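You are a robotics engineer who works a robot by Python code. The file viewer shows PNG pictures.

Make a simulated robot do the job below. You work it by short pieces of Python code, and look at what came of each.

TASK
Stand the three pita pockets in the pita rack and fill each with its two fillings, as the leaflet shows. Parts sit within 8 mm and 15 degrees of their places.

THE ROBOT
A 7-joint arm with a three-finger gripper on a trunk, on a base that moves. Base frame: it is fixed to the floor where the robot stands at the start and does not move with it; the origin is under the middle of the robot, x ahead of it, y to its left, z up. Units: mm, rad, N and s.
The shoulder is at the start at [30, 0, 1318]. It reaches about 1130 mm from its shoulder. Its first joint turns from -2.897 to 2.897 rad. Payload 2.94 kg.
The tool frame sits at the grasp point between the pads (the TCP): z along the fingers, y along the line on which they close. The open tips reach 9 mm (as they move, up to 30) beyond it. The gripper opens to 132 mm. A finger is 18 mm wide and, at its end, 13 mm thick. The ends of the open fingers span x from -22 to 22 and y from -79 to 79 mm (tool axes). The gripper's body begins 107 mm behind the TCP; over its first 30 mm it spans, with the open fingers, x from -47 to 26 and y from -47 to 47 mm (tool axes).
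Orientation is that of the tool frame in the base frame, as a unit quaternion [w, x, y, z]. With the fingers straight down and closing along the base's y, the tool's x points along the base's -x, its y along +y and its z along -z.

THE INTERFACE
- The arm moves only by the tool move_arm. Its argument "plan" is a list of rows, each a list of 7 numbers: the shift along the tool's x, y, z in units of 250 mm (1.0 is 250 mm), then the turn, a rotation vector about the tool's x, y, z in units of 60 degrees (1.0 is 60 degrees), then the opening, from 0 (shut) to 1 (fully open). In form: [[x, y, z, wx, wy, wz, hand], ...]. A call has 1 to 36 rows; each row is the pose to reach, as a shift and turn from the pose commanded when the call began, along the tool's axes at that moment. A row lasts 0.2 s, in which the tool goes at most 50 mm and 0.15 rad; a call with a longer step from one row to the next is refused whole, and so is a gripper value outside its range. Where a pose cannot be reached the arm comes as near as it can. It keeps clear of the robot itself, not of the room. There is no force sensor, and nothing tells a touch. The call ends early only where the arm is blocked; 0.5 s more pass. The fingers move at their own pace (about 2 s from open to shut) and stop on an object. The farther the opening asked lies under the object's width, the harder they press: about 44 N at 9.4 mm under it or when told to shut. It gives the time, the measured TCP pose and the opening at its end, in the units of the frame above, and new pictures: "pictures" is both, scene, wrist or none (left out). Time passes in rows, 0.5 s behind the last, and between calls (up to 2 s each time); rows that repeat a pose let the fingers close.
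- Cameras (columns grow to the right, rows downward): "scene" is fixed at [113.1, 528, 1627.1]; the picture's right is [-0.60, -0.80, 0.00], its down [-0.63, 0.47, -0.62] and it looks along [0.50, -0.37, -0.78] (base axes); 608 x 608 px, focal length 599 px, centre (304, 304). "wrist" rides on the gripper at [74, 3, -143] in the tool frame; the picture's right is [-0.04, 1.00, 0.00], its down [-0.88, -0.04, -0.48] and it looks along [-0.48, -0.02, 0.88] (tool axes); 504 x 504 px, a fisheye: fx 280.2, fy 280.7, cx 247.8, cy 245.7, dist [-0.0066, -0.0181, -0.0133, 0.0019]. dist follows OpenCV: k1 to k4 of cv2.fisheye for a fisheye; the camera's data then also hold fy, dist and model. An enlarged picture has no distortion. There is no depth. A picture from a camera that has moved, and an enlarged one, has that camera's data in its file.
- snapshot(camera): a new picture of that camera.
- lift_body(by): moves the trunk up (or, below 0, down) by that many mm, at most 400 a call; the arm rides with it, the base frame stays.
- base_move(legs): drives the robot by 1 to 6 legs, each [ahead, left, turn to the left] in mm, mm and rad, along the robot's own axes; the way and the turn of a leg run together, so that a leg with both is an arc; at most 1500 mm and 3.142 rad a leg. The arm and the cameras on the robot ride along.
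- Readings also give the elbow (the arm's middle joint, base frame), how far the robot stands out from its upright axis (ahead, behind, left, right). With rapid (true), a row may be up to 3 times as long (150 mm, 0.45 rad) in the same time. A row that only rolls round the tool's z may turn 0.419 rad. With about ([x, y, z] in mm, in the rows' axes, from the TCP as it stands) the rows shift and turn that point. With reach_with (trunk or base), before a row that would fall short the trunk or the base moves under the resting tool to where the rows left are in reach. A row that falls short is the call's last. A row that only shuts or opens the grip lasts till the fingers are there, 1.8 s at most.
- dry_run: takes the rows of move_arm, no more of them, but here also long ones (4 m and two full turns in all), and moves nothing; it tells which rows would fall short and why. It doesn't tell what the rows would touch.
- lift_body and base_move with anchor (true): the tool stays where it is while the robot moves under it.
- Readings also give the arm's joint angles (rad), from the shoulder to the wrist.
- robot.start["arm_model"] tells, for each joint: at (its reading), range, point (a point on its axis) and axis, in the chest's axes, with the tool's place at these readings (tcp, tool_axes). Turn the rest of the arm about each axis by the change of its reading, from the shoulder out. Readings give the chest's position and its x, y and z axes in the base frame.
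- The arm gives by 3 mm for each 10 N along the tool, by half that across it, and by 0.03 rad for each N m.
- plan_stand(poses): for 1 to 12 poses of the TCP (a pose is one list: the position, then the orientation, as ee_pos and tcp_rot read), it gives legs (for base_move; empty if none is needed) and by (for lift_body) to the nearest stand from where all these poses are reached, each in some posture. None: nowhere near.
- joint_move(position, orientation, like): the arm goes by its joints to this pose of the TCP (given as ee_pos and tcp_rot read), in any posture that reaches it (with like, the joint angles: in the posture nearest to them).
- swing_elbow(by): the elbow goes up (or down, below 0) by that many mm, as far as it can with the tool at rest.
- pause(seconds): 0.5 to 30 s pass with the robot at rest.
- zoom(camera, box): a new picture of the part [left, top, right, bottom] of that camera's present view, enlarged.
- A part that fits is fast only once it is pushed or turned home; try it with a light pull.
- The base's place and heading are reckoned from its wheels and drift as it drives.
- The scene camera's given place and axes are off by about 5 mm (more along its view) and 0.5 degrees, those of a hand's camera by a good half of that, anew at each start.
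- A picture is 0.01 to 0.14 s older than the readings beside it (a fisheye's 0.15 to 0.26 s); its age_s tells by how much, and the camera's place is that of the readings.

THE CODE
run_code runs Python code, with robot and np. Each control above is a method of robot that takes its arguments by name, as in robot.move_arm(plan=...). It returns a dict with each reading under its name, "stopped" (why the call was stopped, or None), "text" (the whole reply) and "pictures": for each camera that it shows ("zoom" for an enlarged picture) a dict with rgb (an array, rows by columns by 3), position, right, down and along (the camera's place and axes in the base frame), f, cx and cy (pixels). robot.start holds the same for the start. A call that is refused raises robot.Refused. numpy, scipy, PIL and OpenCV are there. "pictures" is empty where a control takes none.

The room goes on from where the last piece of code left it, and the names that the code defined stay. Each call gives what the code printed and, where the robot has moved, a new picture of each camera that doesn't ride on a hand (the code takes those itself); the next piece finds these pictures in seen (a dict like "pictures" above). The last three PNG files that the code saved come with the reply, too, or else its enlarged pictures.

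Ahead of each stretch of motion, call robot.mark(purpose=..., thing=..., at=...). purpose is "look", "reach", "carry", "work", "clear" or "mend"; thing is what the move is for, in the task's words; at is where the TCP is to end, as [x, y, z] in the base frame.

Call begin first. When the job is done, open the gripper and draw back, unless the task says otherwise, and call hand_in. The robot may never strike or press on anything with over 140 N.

Request:
begin()

```text
The code runs in /workdir/runs/start0.
time_s: 0.0
ee_pos: [495.3, -208.5, 1092.0]
tcp_rot: [-0.001, 0.0, 1.0, 0.0]
finger_gap: 132.3
joint angles: [0.426, 0.215, 0.527, 1.775, 0.002, 0.623, -0.428]
elbow: [240.0, -94.8, 1674.0]
trunk travel left (down, up): [-382.0, 158.0]
robot x, y, heading: [-0.1, 0.6, 0.0]
stands out: [560.0, 270.0, 270.0, 297.0]
chest position: [4.8, 0.2, 1317.4]
chest axes: [[1.0, 0.0, -0.0041], [0.0, 1.0, 0.0006], [0.0041, -0.0006, 1.0]]
at 0 s; pictures: scene
```

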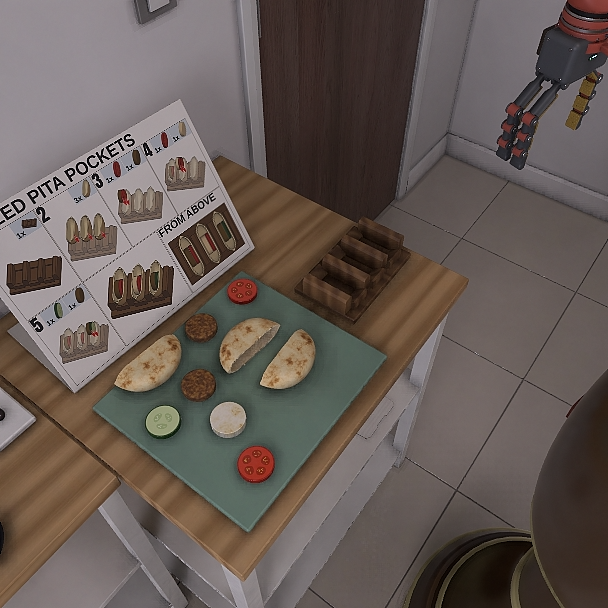

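```python
from PIL import Image
import json
print({k:v for k,v in robot.start.items() if k not in('pictures','text')})
for k,v in robot.start['pictures'].items(): print(k,{a:b for a,b in v.items() if a!='rgb'})
def Z(box,name,cam='scene'):
    r=robot.zoom(camera=cam,box=box); p=r['pictures']['zoom']; Image.fromarray(p['rgb']).save(name+'.png'); return p
z1=Z([0,90,270,400],'z1')
z2=Z([0,170,130,300],'z2')
z3=Z([100,110,230,240],'z3')
print({a:b for a,b in z1.items() if a!='rgb'}, z1['rgb'].shape)
```

```text
{'stopped': None, 'time_s': 0.0, 'ee_pos': [495.3, -208.5, 1092.0], 'tcp_rot': [-0.001, 0.0, 1.0, 0.0], 'finger_gap': 132.3, 'joint angles': [0.426, 0.215, 0.527, 1.775, 0.002, 0.623, -0.428], 'elbow': [240.0, -94.8, 1674.0], 'trunk travel left (down, up)': [-382.0, 158.0], 'robot x, y, heading': [-0.1, 0.6, 0.0], 'stands out': [560.0, 270.0, 270.0, 297.0], 'chest position': [4.8, 0.2, 1317.4], 'chest axes': [[1.0, 0.0, -0.0041], [0.0, 1.0, 0.0006], [0.0041, -0.0006, 1.0]], 'arm_model': {'at': [0.42534, 0.21433, 0.52622, 1.77483, 0.00192, 0.62343, -0.42691], 'range': [[-2.86234, 2.86234], [-1.46608, 2.05949], [-0.45379, 1.65806], [0.03491, 2.56563], [-2.86234, 2.86234], [-2.00713, 2.00713], [-3.00197, 3.00197]], 'point': [[25.4, 0.7, -176.8], [24.6, 0.8, 1.2], [67.1, -18.6, 219.9], [231.9, -93.5, 357.6], [333.4, -139.4, 275.3], [484.2, -207.4, 48.6], [484.7, -207.5, -21.4]], 'axis': [[0.0041, -0.0006, -1.0], [0.4126, 0.9109, 0.0011], [0.4126, 0.9109, 0.0011], [0.4126, 0.9109, 0.0011], [0.5372, -0.2424, -0.8079], [0.4141, 0.9102, 0.0023], [0.007, -0.0007, -1.0]], 'slides': [False, False, False, False, False, False, False], 'tcp': [486.1, -207.6, -219.4], 'tool_axes': [[-1.0, 0.0, -0.007], [0.0, 1.0, -0.0007], [0.007, -0.0007, -1.0]]}}
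scene {'position': array([ 113.1,  528. , 1627.1]), 'right': array([-0.5997, -0.8002,  0.    ]), 'down': array([-0.6251,  0.4685, -0.6244]), 'along': array([ 0.4996, -0.3744, -0.7811]), 'f': 598.6, 'cx': 304.0, 'cy': 304.0, 'age_s': 0.078}
wrist {'position': array([ 420.6, -204.8, 1235. ]), 'right': array([0.0425, 0.9991, 0.0015]), 'down': array([ 0.879 , -0.0381,  0.4752]), 'along': array([ 0.4749, -0.0189, -0.8798]), 'f': 280.2, 'cx': 247.8, 'cy': 245.7, 'fy': 280.7, 'dist': array([-0.0066, -0.0181, -0.0133,  0.0019]), 'model': 'fisheye', 'age_s': 0.188}
{'position': array([ 113.1,  528. , 1627.1]), 'right': array([-0.5997, -0.8002,  0.    ]), 'down': array([-0.6251,  0.4685, -0.6244]), 'along': array([ 0.4996, -0.3744, -0.7811]), 'f': 1174.1, 'cx': 596.2, 'cy': 419.7, 'age_s': 0.078} (608, 608, 3)
at 0 s; pictures: z1.png, z2.png, z3.png
```

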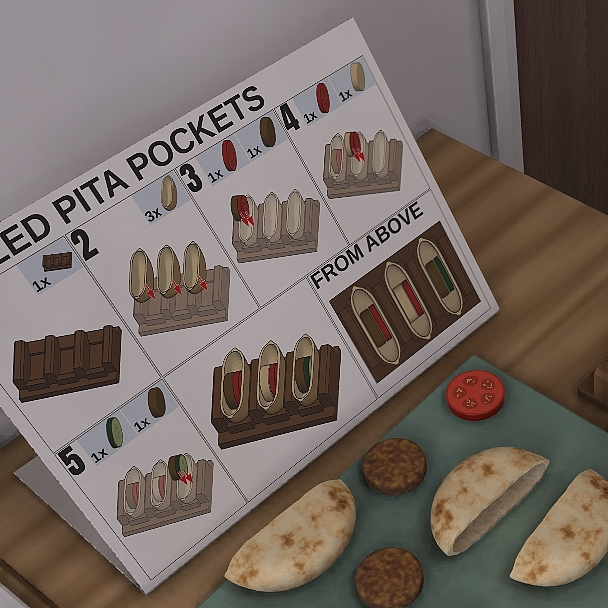

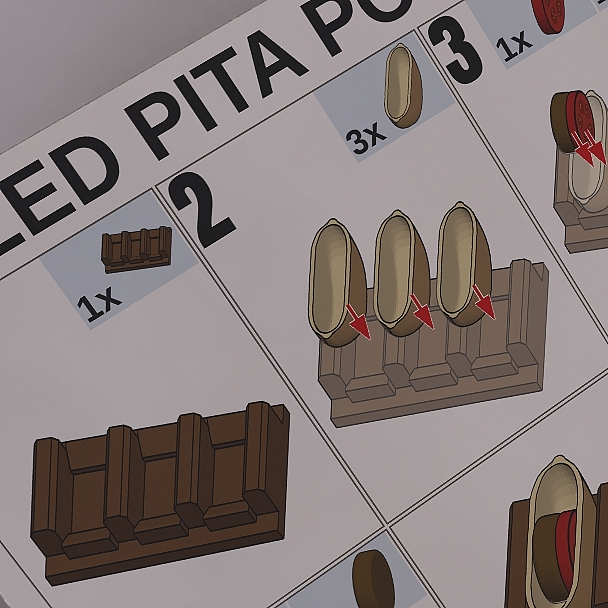

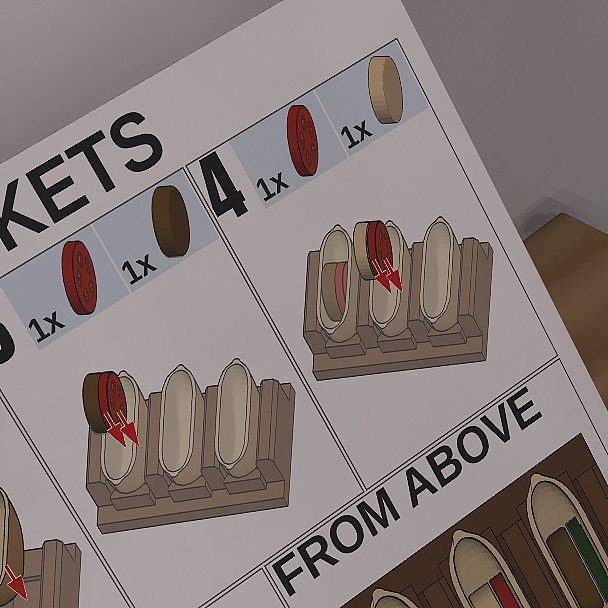

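```python
z4=Z([155,185,255,285],'z4')
z5=Z([90,240,190,340],'z5')
z6=Z([290,205,420,335],'z6')
```

```text
at 0 s; pictures: z4.png, z5.png, z6.png
```

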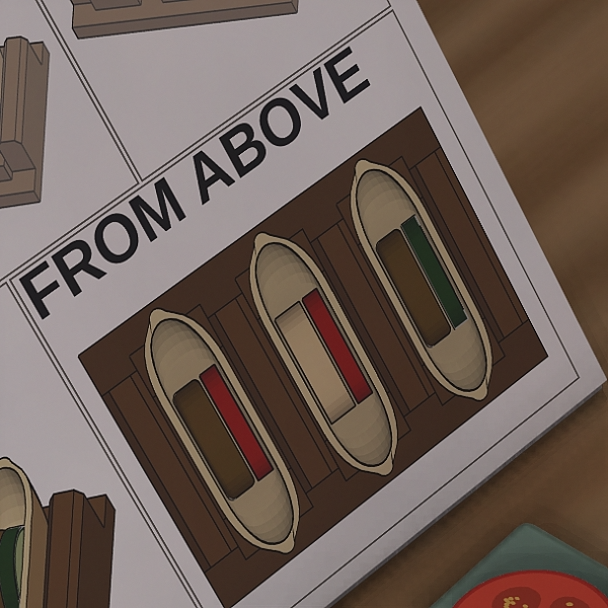

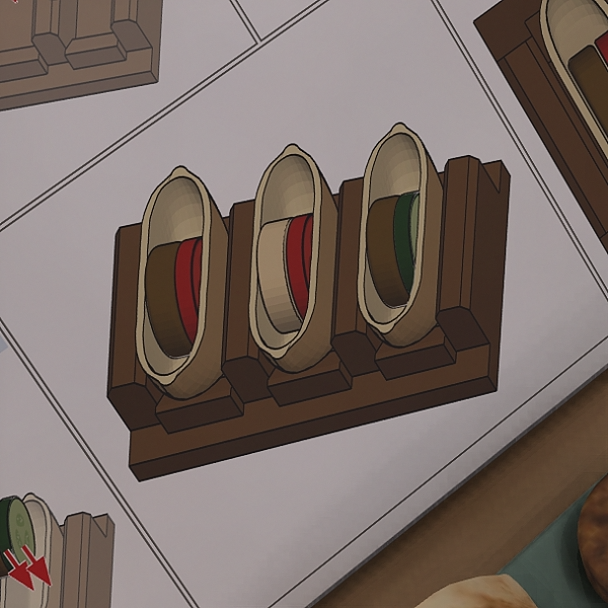

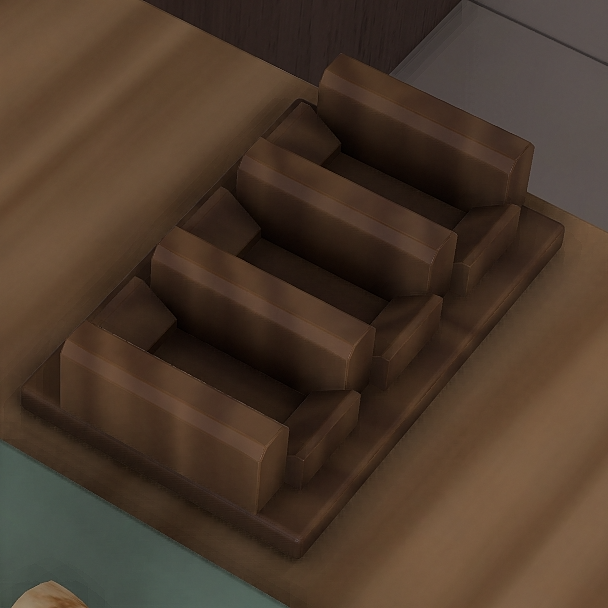

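```python
z7=Z([200,280,330,410],'z7')
z8=Z([105,300,235,430],'z8')
z9=Z([135,365,285,515],'z9')
```

```text
at 0 s; pictures: z7.png, z8.png, z9.png
```

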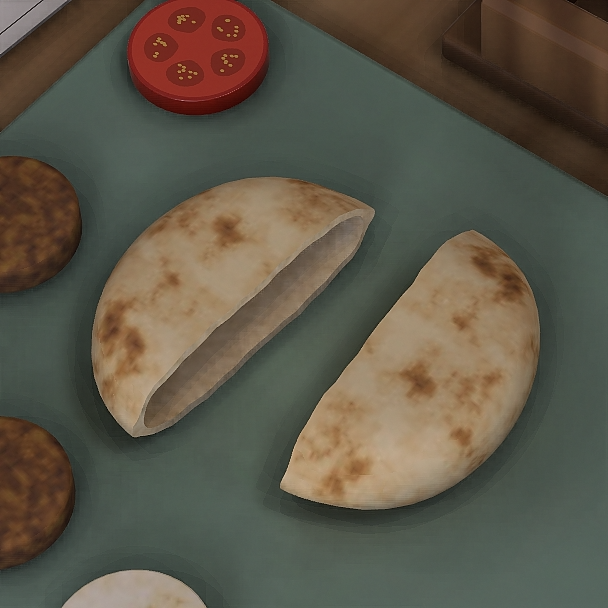

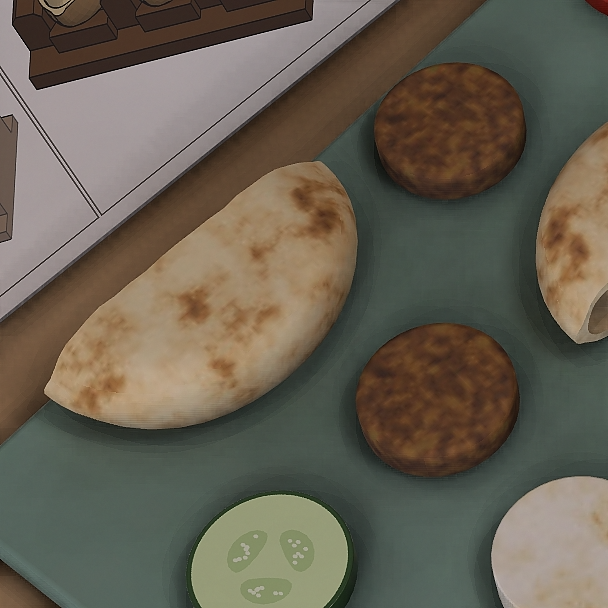

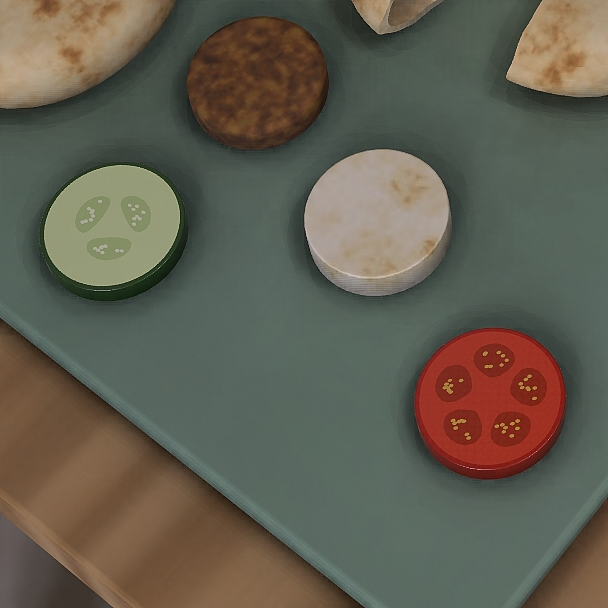

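```python
w0=robot.snapshot(camera='wrist')['pictures']['wrist']
Image.fromarray(w0['rgb']).resize((1008,1008),Image.LANCZOS).save('w0.png')
s0=robot.snapshot(camera='scene')['pictures']['scene']
Image.fromarray(s0['rgb']).resize((1216,1216),Image.LANCZOS).save('s0.png')
```

```text
at 0 s; pictures: w0.png, s0.png
```

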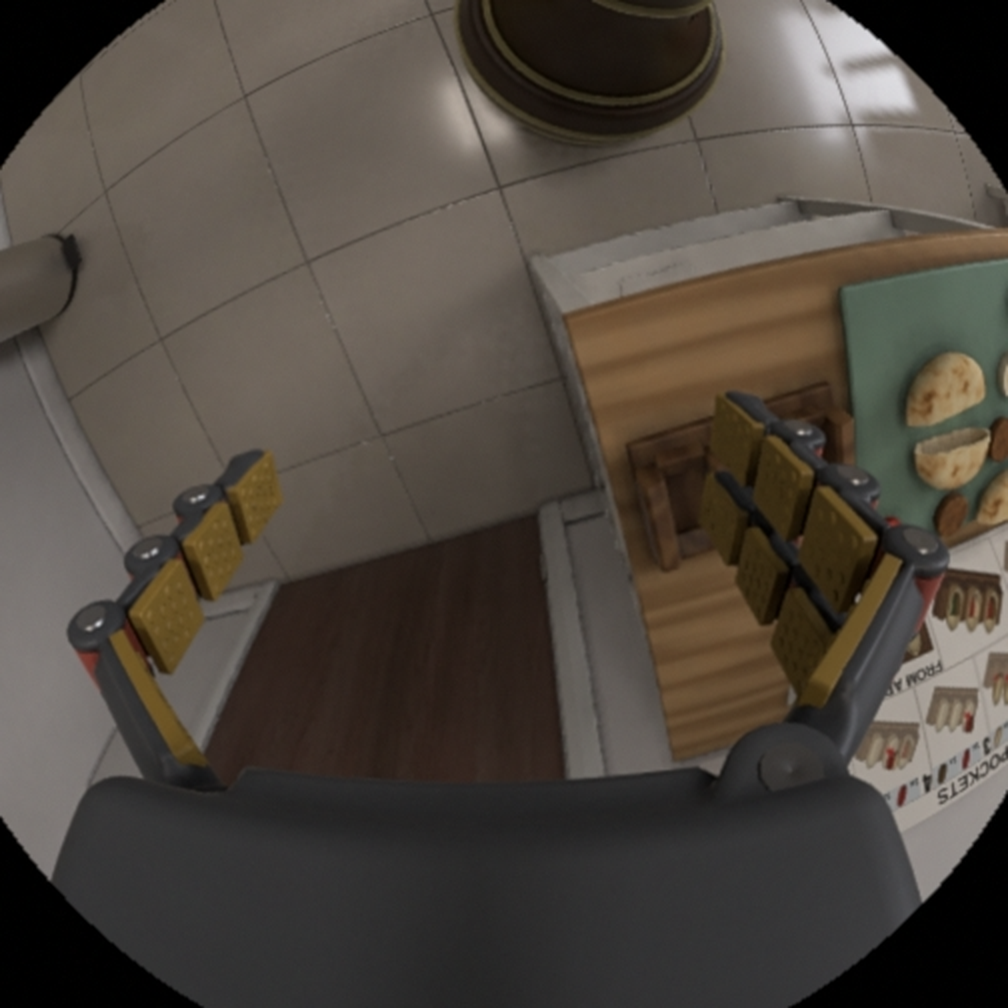

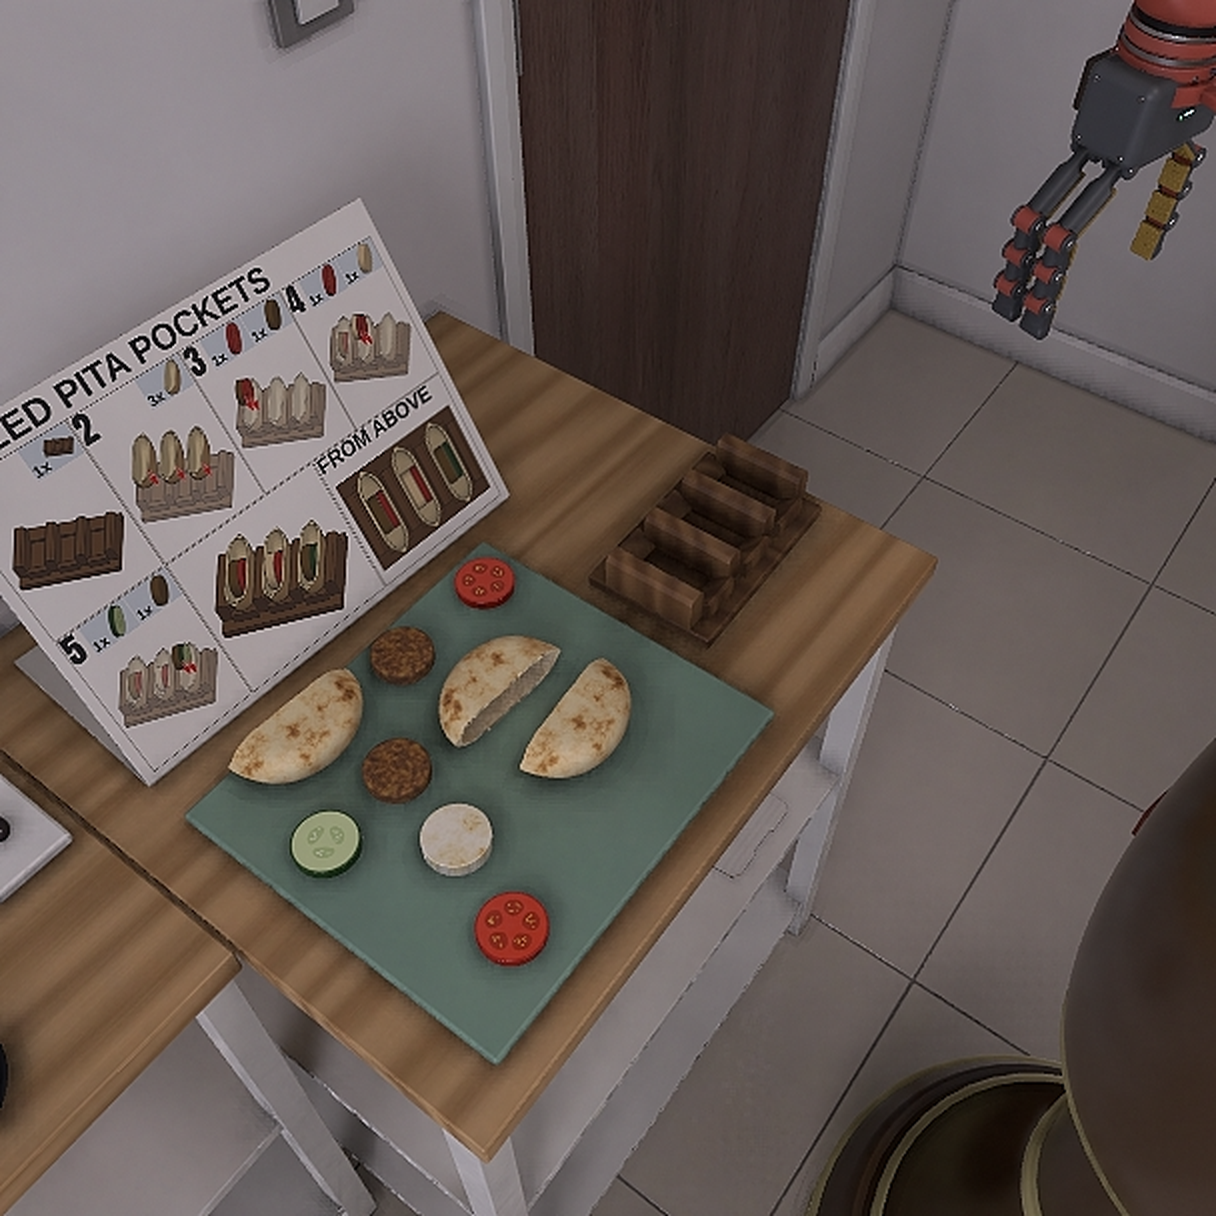

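```python
import cv2
from scipy.spatial.transform import Rotation as Rot
from scipy.optimize import least_squares
np.set_printoptions(precision=2,suppress=True,linewidth=160)
def ray(p,u,v):
    if p.get('model')=='fisheye':
        x=(u-p['cx'])/p['f']; y=(v-p['cy'])/p['fy']; td=np.hypot(x,y); k=p['dist']; t=td
        for _ in range(30):
            fv=t*(1+k[0]*t**2+k[1]*t**4+k[2]*t**6+k[3]*t**8)-td
            t-=fv/(1+3*k[0]*t**2+5*k[1]*t**4+7*k[2]*t**6+9*k[3]*t**8)
        s=np.sin(t)/max(td,1e-9); d=x*s*p['right']+y*s*p['down']+np.cos(t)*p['along']
    else:
        d=(u-p['cx'])/p['f']*p['right']+(v-p['cy'])/p['f']*p['down']+p['along']
    return np.array(p['position'],float),d/np.linalg.norm(d)
def proj(p,P):
    P=np.atleast_2d(P)-p['position']; x=P@p['right']; y=P@p['down']; z=P@p['along']
    if p.get('model')=='fisheye':
        r=np.hypot(x,y); t=np.arctan2(r,z); k=p['dist']; td=t*(1+k[0]*t**2+k[1]*t**4+k[2]*t**6+k[3]*t**8)
        return np.c_[p['cx']+p['f']*td*x/r,p['cy']+p['fy']*td*y/r]
    return np.c_[p['cx']+p['f']*x/z,p['cy']+p['f']*y/z]
def onz(p,u,v,z):
    o,d=ray(p,u,v); return o+d*(z-o[2])/d[2]
def tri(*obs):
    A=np.zeros((3,3));b=np.zeros(3);R=[]
    for p,u,v in obs:
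        o,d=ray(p,u,v); M=np.eye(3)-np.outer(d,d); A+=M;b+=M@o;R.append((o,M))
    X=np.linalg.solve(A,b); return X,[round(float(np.linalg.norm(M@(X-o))),1) for o,M in R]
for n,a,b in [('table',(936,557),(567,317)),('board',(773,713),(842,287)),('tablefar',(441,311),(673,759)),('rack',(821,505),(628,443)),('rack2',(710,638),(828,383)),('pitaA',(601,659),(908,425)),('pitaB',(560,651),(915,444))]:
    print(n,tri((s0,a[0]/2,a[1]/2),(w0,b[0]/2,b[1]/2)))
wz1=Z([380,120,504,290],'wz1','wrist')
wz2=Z([290,150,440,300],'wz2','wrist')
print({a:b for a,b in wz1.items() if a!='rgb'})
```

```text
table (array([ 508.39, -149.81,  794.21]), [4.1, 4.1])
board (array([466.1 ,  93.2 , 808.16]), [1.7, 1.7])
tablefar (array([1101.22,   21.05,  792.42]), [2.6, 2.6])
rack (array([613.05, -99.26, 807.38]), [3.0, 3.0])
rack2 (array([554.01,  87.34, 812.04]), [1.7, 1.7])
pitaA (array([583.04, 183.4 , 831.41]), [0.5, 0.5])
pitaB (array([607.69, 204.93, 828.88]), [2.8, 2.8])
{'position': array([ 420.6, -204.8, 1235. ]), 'right': array([0.04, 1.  , 0.  ]), 'down': array([ 0.88, -0.04,  0.48]), 'along': array([ 0.47, -0.02, -0.88]), 'f': 449.2, 'cx': -232.1, 'cy': 377.8, 'age_s': 0.188}
at 0 s; pictures: wz1.png, wz2.png
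```

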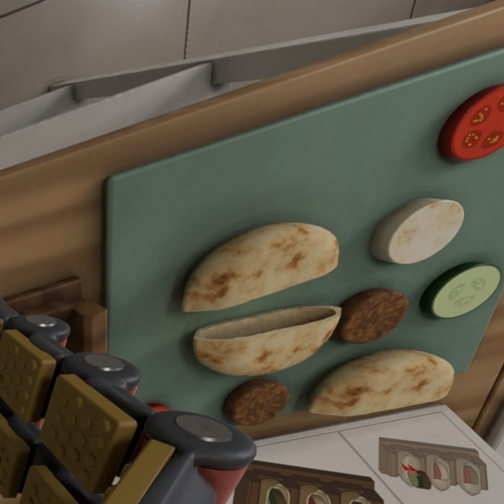

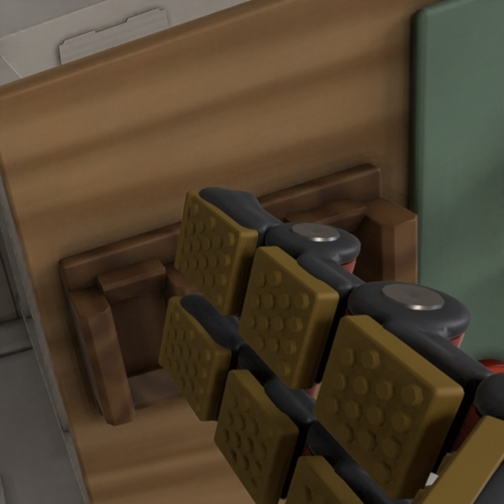

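```python
def topdown(p,z,xr,yr,s=2.0,grid=50):
    # picture: up=+x, left=+y
    W=int((yr[1]-yr[0])*s);H=int((xr[1]-xr[0])*s)
    yy=yr[1]-(np.arange(W)+.5)/s; xx=xr[1]-(np.arange(H)+.5)/s
    X,Y=np.meshgrid(xx,yy,indexing='ij')
    uv=proj(p,np.c_[X.ravel(),Y.ravel(),np.full(X.size,z)]).reshape(H,W,2).astype(np.float32)
    im=cv2.remap(p['rgb'],uv[...,0]-.5,uv[...,1]-.5,cv2.INTER_CUBIC)
    im=np.ascontiguousarray(im)
    if grid:
        ov=im.copy()
        for x in range(int(np.ceil(xr[0]/grid))*grid,int(xr[1]),grid):
            r=int((xr[1]-x)*s); cv2.line(ov,(0,r),(W,r),(255,255,255),1); cv2.putText(im,str(x),(2,r-2),0,.45,(255,255,0),1);cv2.putText(ov,str(x),(2,r-2),0,.45,(255,255,0),1)
        for y in range(int(np.ceil(yr[0]/grid))*grid,int(yr[1]),grid):
            c=int((yr[1]-y)*s); cv2.line(ov,(c,0),(c,H),(255,255,255),1); cv2.putText(im,str(y),(c+2,12),0,.45,(255,255,0),1);cv2.putText(ov,str(y),(c+2,12),0,.45,(255,255,0),1)
        im=cv2.addWeighted(im,.75,ov,.25,0)
    return im
zz=robot.zoom(camera='scene',box=[60,180,480,600])['pictures']['zoom']
Image.fromarray(topdown(zz,820,(330,900),(-180,620),1.5)).save('td.png')
```

```text
at 0 s; pictures: td.png
```

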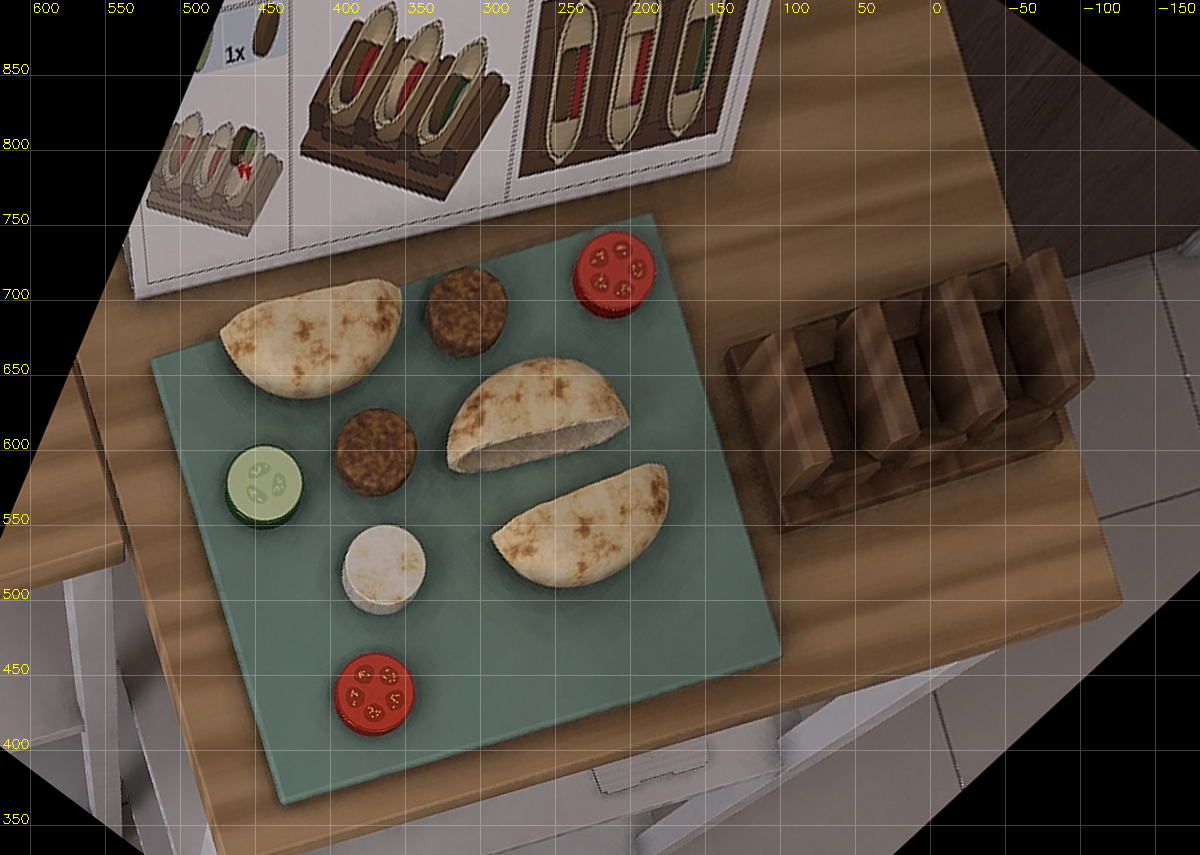

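```python
BL=onz(s0,150/2,786/2,797);BR=onz(s0,510/2,497/2,797)
print(BL,BR,np.linalg.norm(BR-BL))
e=(BR-BL)/np.linalg.norm(BR-BL)
o,d=ray(s0,359/2,198/2); t=((BR-o)@e)/(d@e); TR=o+t*d; up=(TR-BR); H=np.linalg.norm(up); up/=H
print(TR,H,up,np.degrees(np.arccos(up[2])))
def rect(p,O,ex,ey,xr,yr,s):
    W=int((xr[1]-xr[0])*s);Hh=int((yr[1]-yr[0])*s)
    a=xr[0]+(np.arange(W)+.5)/s;b=yr[1]-(np.arange(Hh)+.5)/s
    A,B=np.meshgrid(a,b)
    P=O+A.reshape(-1,1)*ex+B.reshape(-1,1)*ey
    uv=proj(p,P).reshape(Hh,W,2).astype(np.float32)
    return cv2.remap(p['rgb'],uv[...,0]-.5,uv[...,1]-.5,cv2.INTER_CUBIC)
Image.fromarray(rect(z4,BR,e,up,(-165,0),(0,125),7)).save('l1.png')
Image.fromarray(rect(z1,BR,e,up,(-430,0),(0,310),2.6)).save('l2.png')
Image.fromarray(rect(z5,BR,e,up,(-320,-150),(0,135),7)).save('l3.png')
```

```text
[717.28 529.31 797.  ] [809.41 123.59 797.  ] 416.0526222477614
[ 957.1   157.13 1056.05] 300.07263361735977 [0.49 0.11 0.86] 30.31136675694059
at 0 s; pictures: l1.png, l2.png, l3.png
```

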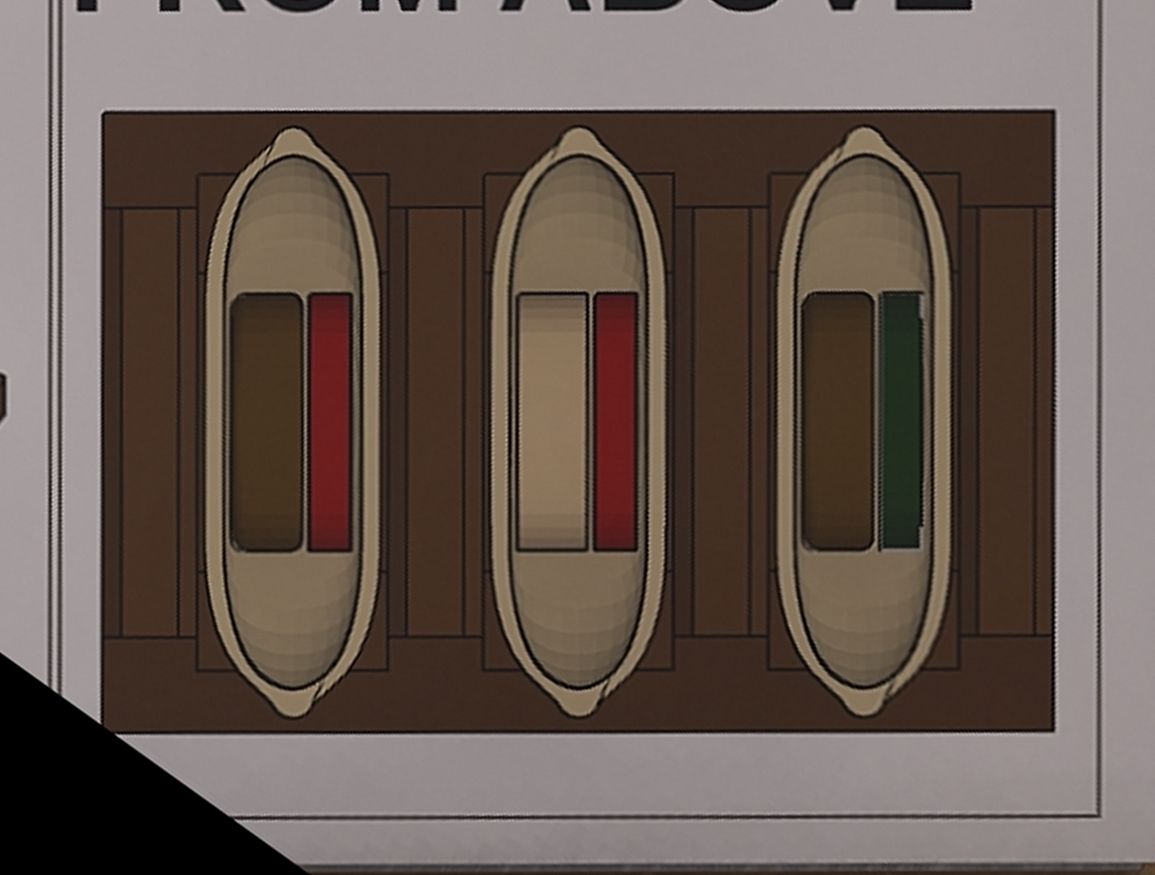

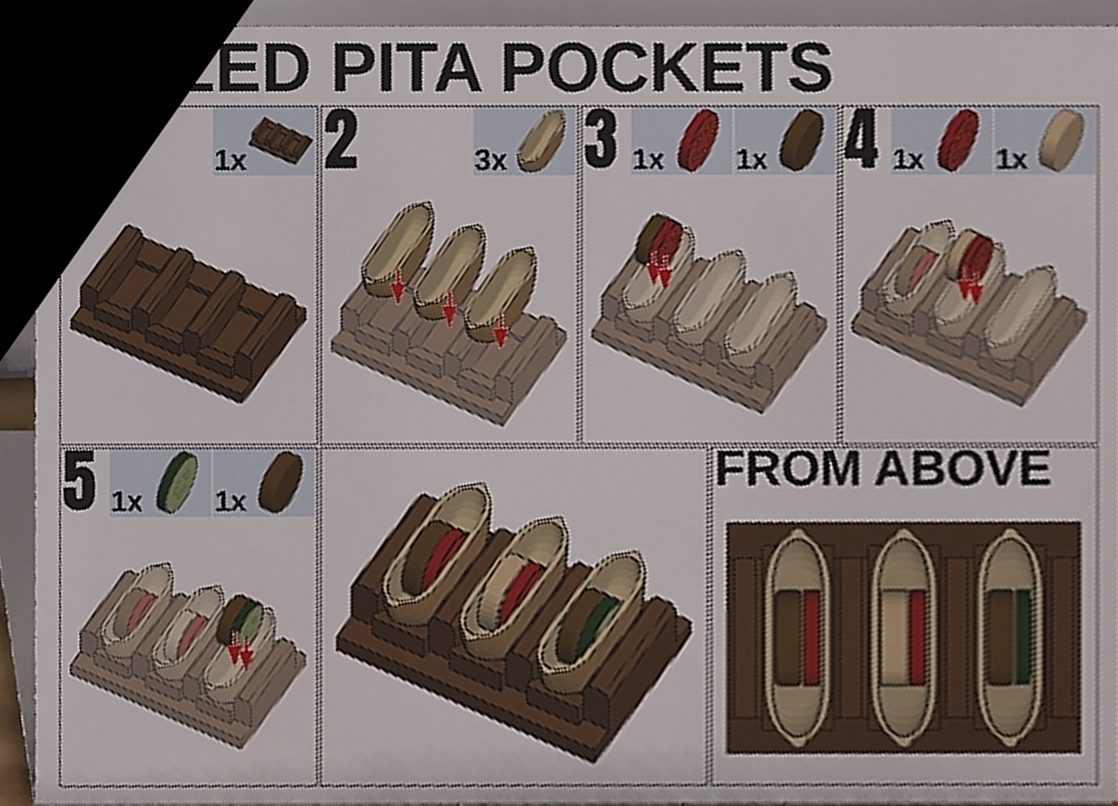

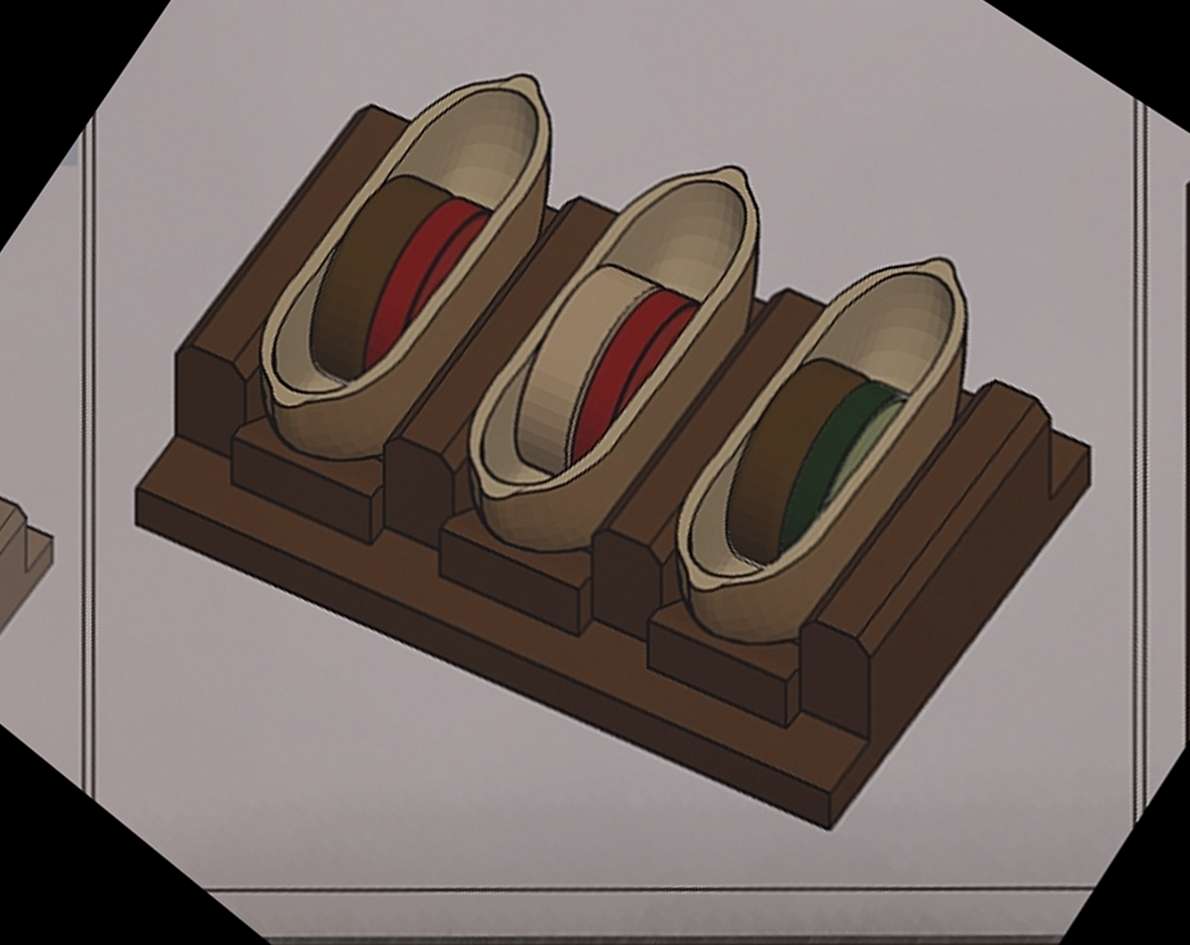

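```python
g1=Z([478,0,608,180],'g1')
g2=Z([20,200,170,400],'g2','wrist')
g3=Z([335,180,485,400],'g3','wrist')
def Rq(q): return Rot.from_quat([q[1],q[2],q[3],q[0]]).as_matrix()
def qR(R):
    q=Rot.from_matrix(R).as_quat(); return [q[3],q[0],q[1],q[2]]
P0=np.array(robot.start['ee_pos']);R0=Rq(robot.start['tcp_rot'])
for n,g in [('g1',g1),('g2',g2),('g3',g3)]:
    im=np.ascontiguousarray(cv2.resize(g['rgb'],None,fx=1.6,fy=1.6,interpolation=cv2.INTER_CUBIC))
    for (x0,x1,y) in [(-9,9,-66.15),(-22,-4,66.15),(4,22,66.15)]:
        pts=np.array([[x0,y,9],[x1,y,9],[x1,y,-11],[x0,y,-11]])
        uv=proj(g,P0+pts@R0.T)*1.6
        cv2.polylines(im,[np.round(uv).astype(np.int32)],True,(0,255,0),1)
    Image.fromarray(im).save(n+'.png')
```

```text
at 0 s; pictures: g1.png, g2.png, g3.png
```

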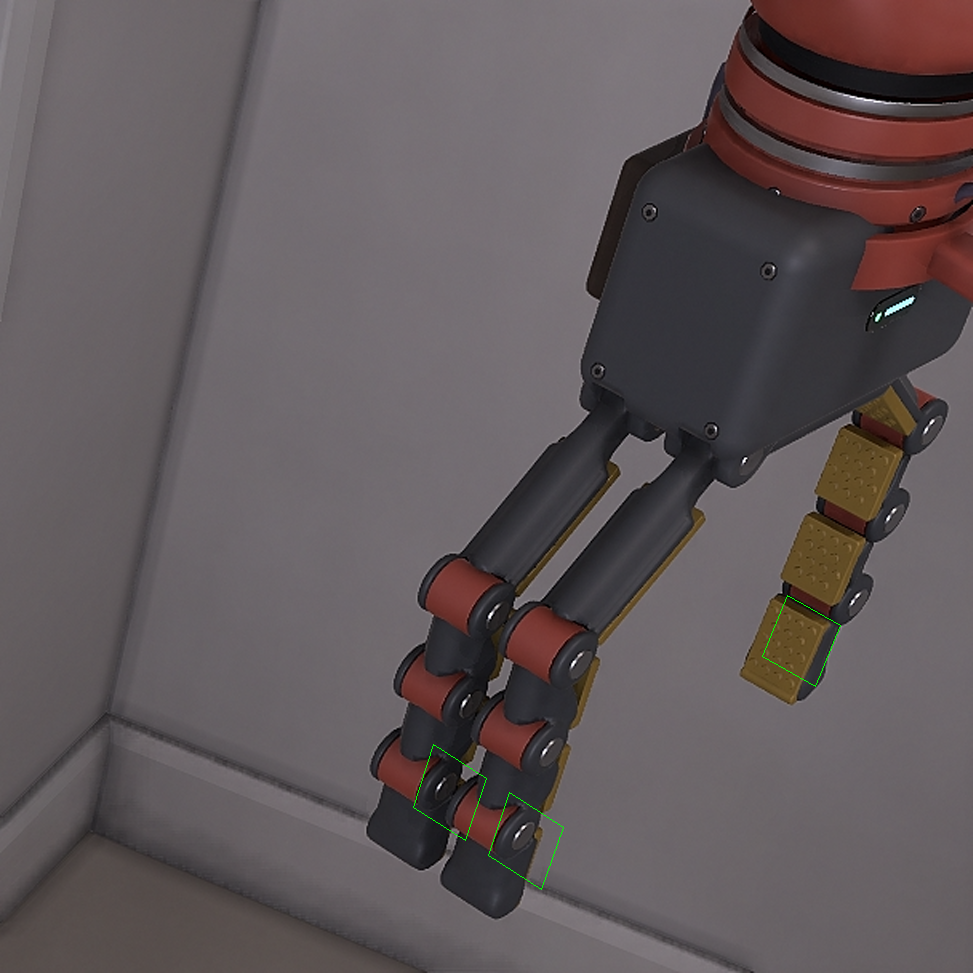

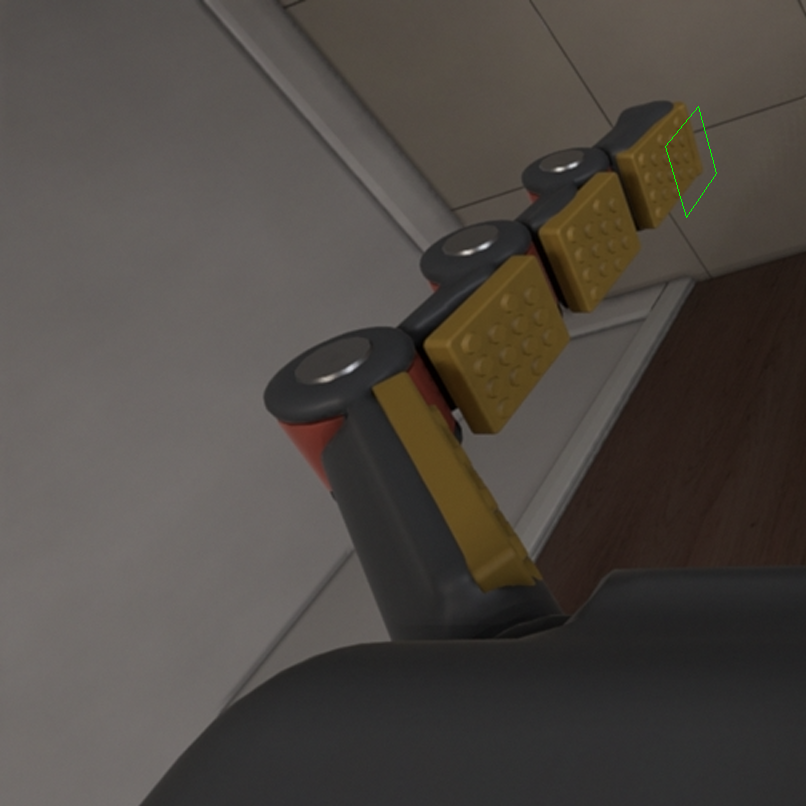

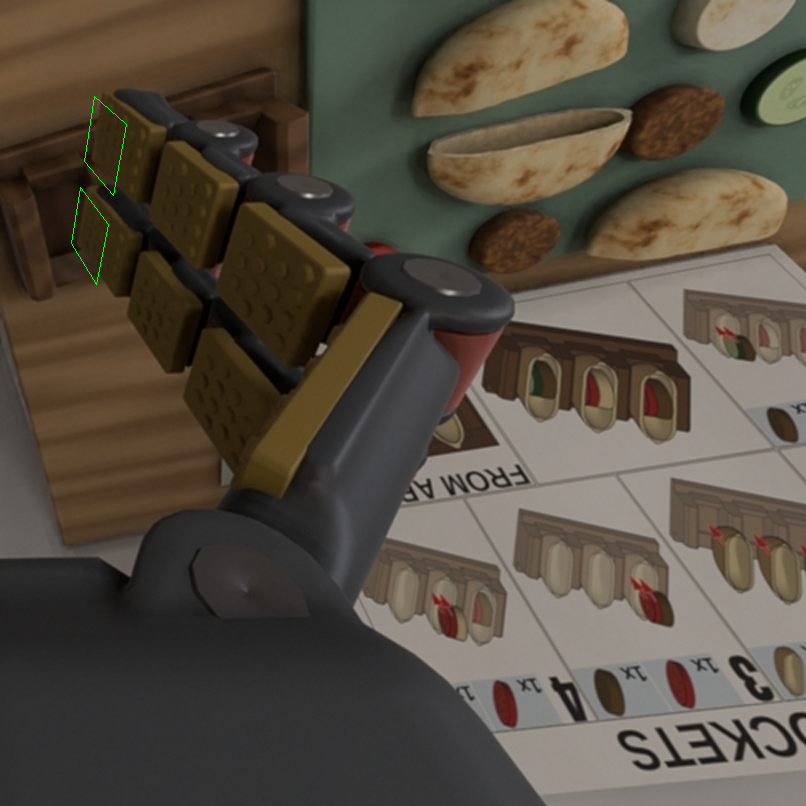

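```python
def rackpts(p,loc):
    x,y,z,yaw,t,h=p[:6]; c,s=np.cos(yaw),np.sin(yaw)
    out=[]
    for a,b,k in loc:
        zz={'0':0,'t':t,'c':h-4,'h':h}[k]
        out.append([x+c*a-s*b,y+s*a+c*b,z+zz])
    return np.array(out)
obs6=[((-65,100,'t'),(299,543)),((-65,-100,'t'),(565,226)),((65,100,'t'),(20,393)),((65,-100,'t'),(301,97)),((-65,100,'0'),(299,560)),
((-45,100,'t'),(257,514)),((-45,100,'c'),(259,460)),((45,100,'c'),(61,352)),((-45,80,'c'),(288,428)),((-45,20,'c'),(375,327)),((-45,40,'c'),(348,358)),((-45,-40,'c'),(457,234)),((-45,-20,'c'),(432,262)),((-45,-100,'c'),(534,146)),((-45,-80,'c'),(511,172)),((45,-80,'c'),(318,83))]
f=lambda p:(proj(z6,rackpts(p,[o[0] for o in obs6]))-np.array([o[1] for o in obs6])).ravel()
r=least_squares(f,[640,10,797,.27,10,45]);print(r.x,np.degrees(r.x[3]),r.fun.reshape(-1,2).T)
rack0=r.x
for n,a,b in [('A_r',(474,230),(185,311)),('A_l',(280,487),(338,262)),('B_r',(375,211),(194,338)),('B_l',(136,437),(341,310))]:
    print(n,tri((z7,*a),(wz1,*b)),onz(z7,*a,826))
for n,a,b in [('C_r',(321,162),(310,412)),('C_l',(44,392),(453,385))]:
    print(n,tri((z8,*a),(wz1,*b)),onz(z8,*a,826))
# arm model
AM=robot.start['arm_model'];CH=np.array(robot.start['chest position']);CA=np.array(robot.start['chest axes']).T
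qa=np.array(AM['at']);PT=np.array(AM['point']);AX=np.array(AM['axis']);AX/=np.linalg.norm(AX,axis=1)[:,None];RG=np.array(AM['range'])
def fk(q,ch=None,full=False):
    ch=CH if ch is None else ch
    R=np.eye(3);t=np.zeros(3);J=[]
    for i in range(7):
        J.append(ch+CA@(R@PT[i]+t))
        Ri=Rot.from_rotvec(AX[i]*(q[i]-qa[i])).as_matrix()
        t=R@(PT[i]-Ri@PT[i])+t;R=R@Ri
    p=ch+CA@(R@np.array(AM['tcp'])+t);Rt=CA@R@np.array(AM['tool_axes']).T
    return (p,Rt,np.array(J)) if full else (p,Rt)
def ik(p,R,q0,ch=None):
    def f(q):
        a,b=fk(q,ch); return np.r_[(a-p)/100,Rot.from_matrix(b@R.T).as_rotvec()*3,(q-q0)*.01]
    r=least_squares(f,np.clip(q0,RG[:,0]+1e-3,RG[:,1]-1e-3),bounds=(RG[:,0],RG[:,1])); return r.x,np.linalg.norm(r.fun[:6])
print(fk(qa))
```

```text
[655.68   4.63 781.87   0.3   10.35  49.51] 17.322977827504392 [[ 1.2   0.46 -0.16 -2.68 -0.6  -1.58  1.51  0.26  2.28  1.18  0.1   0.33 -1.22  0.09 -2.03  0.41]
 [ 0.37  0.8  -5.48 -0.23 -0.07  4.48 -0.03 -0.88 -2.27 -0.1   1.21 -0.45  2.09 -0.76  2.14 -0.9 ]]
A_r (array([582.37, 182.41, 832.66]), [0.8, 0.8]) [585.36 179.58 826.  ]
A_l (array([538.22, 296.51, 834.91]), [3.2, 3.2]) [539.39 293.89 826.  ]
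B_r (array([611.75, 204.43, 830.31]), [1.0, 1.0]) [613.23 202.8  826.  ]
B_l (array([583.52, 323.8 , 834.97]), [3.8, 3.8]) [584.39 321.61 826.  ]
C_r (array([699.43, 356.01, 834.65]), [2.7, 2.7]) [702.5  354.43 826.  ]
C_l (array([668.42, 474.72, 840.33]), [2.9, 2.9]) [674.92 473.78 826.  ]
(array([ 490.  , -207.27, 1095.88]), array([[-1., -0.,  0.],
       [ 0.,  1., -0.],
       [-0., -0., -1.]]))
at 0 s; pictures: none, as the robot has not moved
```

```python
from scipy.spatial.transform import Slerp, RotationSpline
from scipy.interpolate import CubicSpline, PchipInterpolator
ZU=np.array([0,0,1.])
def dirv(deg): return np.array([np.cos(np.radians(deg)),np.sin(np.radians(deg)),0.])
def frame(y,z):
    y=np.array(y,float);z=np.array(z,float);z/=np.linalg.norm(z);y=y-z*(y@z);y/=np.linalg.norm(y);return np.c_[np.cross(y,z),y,z]
def tilt(y,lean,a): # hand leans toward 'lean' by a degrees
    a=np.radians(a);return frame(y,-np.sin(a)*lean-np.cos(a)*ZU)
ST=dict(p=P0.copy(),R=R0.copy(),g=1.0,q=np.array(robot.start['joint angles']),mp=P0.copy(),mR=R0.copy(),ch=CH.copy())
LOG=[]
def path(wps,v=40,w=.13,ease=True):
    P=[ST['p']]+[np.array(x[0],float) for x in wps];R=[ST['R']]+[x[1] for x in wps]
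    G=[ST['g']]
    for x in wps:G.append(x[2] if len(x)>2 and x[2] is not None else G[-1])
    V=[(x[3] if len(x)>3 else v) for x in wps]
    T=[0]
    for i in range(len(wps)):
        T.append(T[-1]+max(np.linalg.norm(P[i+1]-P[i])/V[i],Rot.from_matrix(R[i].T@R[i+1]).magnitude()/w,.3))
    T=np.array(T);cs=PchipInterpolator(T,np.array(P));sl=Slerp(T,Rot.from_matrix(np.array(R)))
    n=int(np.ceil(T[-1]+(1 if ease else 0)))
    while True:
        wt=np.ones(n)
        if ease and n>=3: wt[0]=.55;wt[-1]=.45
        ts=np.minimum(np.cumsum(wt)/wt.sum()*T[-1],T[-1])
        ps=cs(ts);Rs=sl(ts).as_matrix();gs=np.interp(ts,T,G)
        pp=np.vstack([P[0],ps]);RR=np.concatenate([[R[0]],Rs])
        if np.linalg.norm(np.diff(pp,axis=0),axis=1).max()<49.5 and max(Rot.from_matrix(RR[i].T@RR[i+1]).magnitude() for i in range(n))<.148:break
        n+=1
    return list(zip(ps,Rs,gs))
def rows(poses):
    return [list(map(float,np.r_[ST['R'].T@(p-ST['p'])/250,Rot.from_matrix(ST['R'].T@R).as_rotvec()/np.radians(60),np.clip(g,0,1)])) for p,R,g in poses]
def upd(r):
    ST['mp']=np.array(r['ee_pos']);ST['mR']=Rq(r['tcp_rot']);ST['q']=np.array(r['joint angles']);ST['gap']=r['finger_gap'];ST['ch']=np.array(r['chest position'])
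    print('t',r['time_s'],'stop',r['stopped'],'pos',ST['mp'],'err',ST['mp']-ST['p'],'rerr',np.degrees(Rot.from_matrix(ST['mR']@ST['R'].T).as_rotvec()),'gap',r['finger_gap'],'q',ST['q'],'chz',ST['ch'][2])
def run(poses,pics=None):
    assert len(poses)<=36,len(poses)
    kw={'pictures':pics} if pics else {}
    r=robot.move_arm(plan=rows(poses),**kw)
    ST['p'],ST['R'],ST['g']=poses[-1][0].copy(),poses[-1][1].copy(),float(poses[-1][2])
    upd(r);LOG.append(r)
    if r['stopped'] or 'short' in r['text']:print(r['text'])
    return r
def dry(poses): print(len(poses),robot.dry_run(plan=rows(poses))['text'])
def snap(name=None,s=2):
    p=robot.snapshot(camera='wrist')['pictures']['wrist'];p['tp']=ST['mp'].copy();p['tR']=ST['mR'].copy()
    if name:Image.fromarray(p['rgb']).resize((504*s,504*s),Image.LANCZOS).save(name+'.png')
    return p
def ZW(box,name):
    p=Z(box,name,'wrist');p['tp']=ST['mp'].copy();p['tR']=ST['mR'].copy();Image.fromarray(p['rgb']).resize((1008,1008),Image.LANCZOS).save(name+'.png');return p
robot.mark(purpose='reach',thing='pita pocket',at=[598,263,830])
ps=path([([535,15,1000],tilt(dirv(97),dirv(187),12))],v=45)
run(ps)
w1=snap('w1')
```

```text
t 2.5 stop None pos [ 534.1   16.3 1002.4] err [-0.9  1.3  2.4] rerr [ 0.07  0.16 -0.08] gap 132.3 q [-0.02  0.24  0.69  1.85  0.13  0.16 -0.23] chz 1316.8
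at 3 s; pictures: scene, w1.png
```

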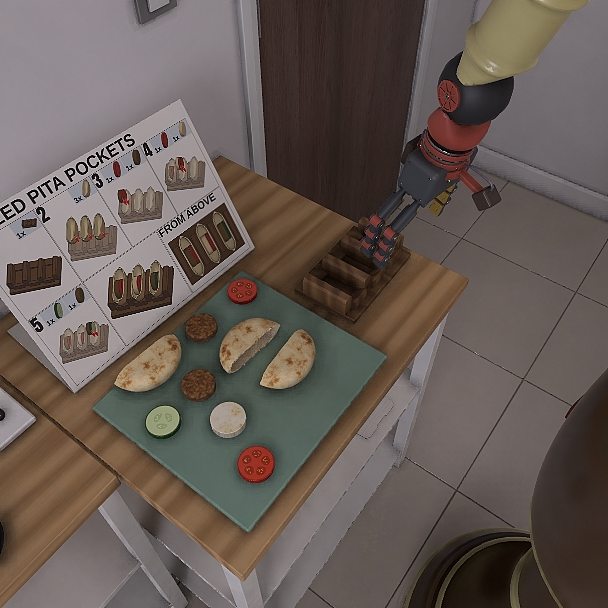

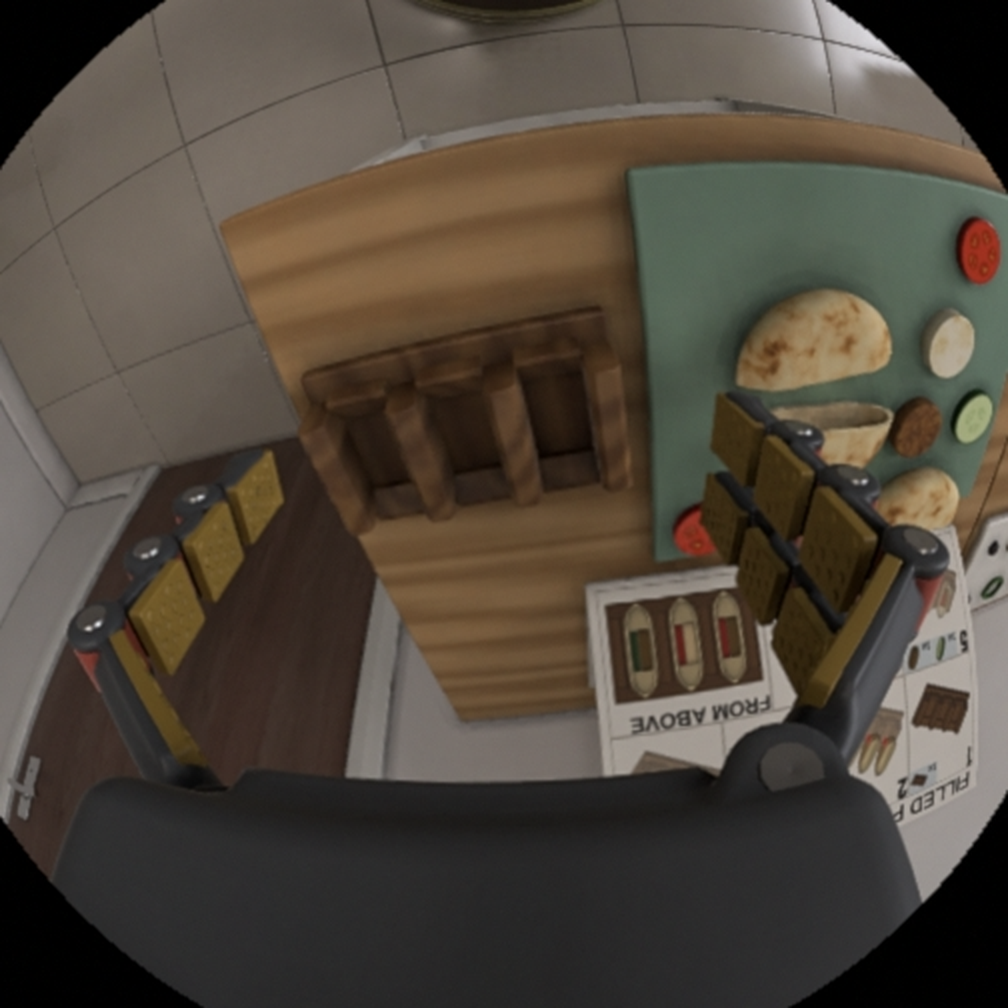

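```python
print(LOG[-1]['text']); print({k:v for k,v in w1.items() if k!='rgb'})
w1a=ZW([140,120,330,310],'w1a')
w1b=ZW([355,95,504,275],'w1b')
w1c=ZW([280,265,400,385],'w1c')
s1=robot.zoom(camera='scene',box=[345,100,515,270])['pictures']['zoom'];s1['tp']=ST['mp'].copy();s1['tR']=ST['mR'].copy()
```

```text
time_s: 2.5
ee_pos: [534.1, 16.3, 1002.4]
tcp_rot: [0.103, -0.06, 0.993, 0.007]
finger_gap: 132.3
joint angles: [-0.019, 0.236, 0.688, 1.847, 0.131, 0.162, -0.227]
elbow: [285.5, 2.8, 1635.1]
joints allow a turn about the tool's z of: [3.491, -2.793]
trunk travel left (down, up): [-382.0, 158.0]
robot x, y, heading: [-0.1, 0.6, 0.0]
stands out: [558.0, 270.0, 273.0, 270.0]
chest position: [5.3, 1.4, 1316.8]
chest axes: [[1.0, 0.0001, -0.0042], [-0.0001, 1.0, -0.0011], [0.0042, 0.0011, 1.0]]
{'position': array([ 433. ,    9. , 1127.1]), 'right': array([-0.08,  1.  ,  0.01]), 'down': array([0.76, 0.05, 0.65]), 'along': array([ 0.64,  0.06, -0.76]), 'f': 280.2, 'cx': 247.8, 'cy': 245.7, 'fy': 280.7, 'dist': array([-0.01, -0.02, -0.01,  0.  ]), 'model': 'fisheye', 'age_s': 0.184, 'tp': array([ 534.1,   16.3, 1002.4]), 'tR': array([[-0.97, -0.12,  0.2 ],
       [-0.12,  0.99,  0.03],
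       [-0.21,  0.  , -0.98]])}
at 3 s; pictures: w1a.png, w1b.png, w1c.png
```

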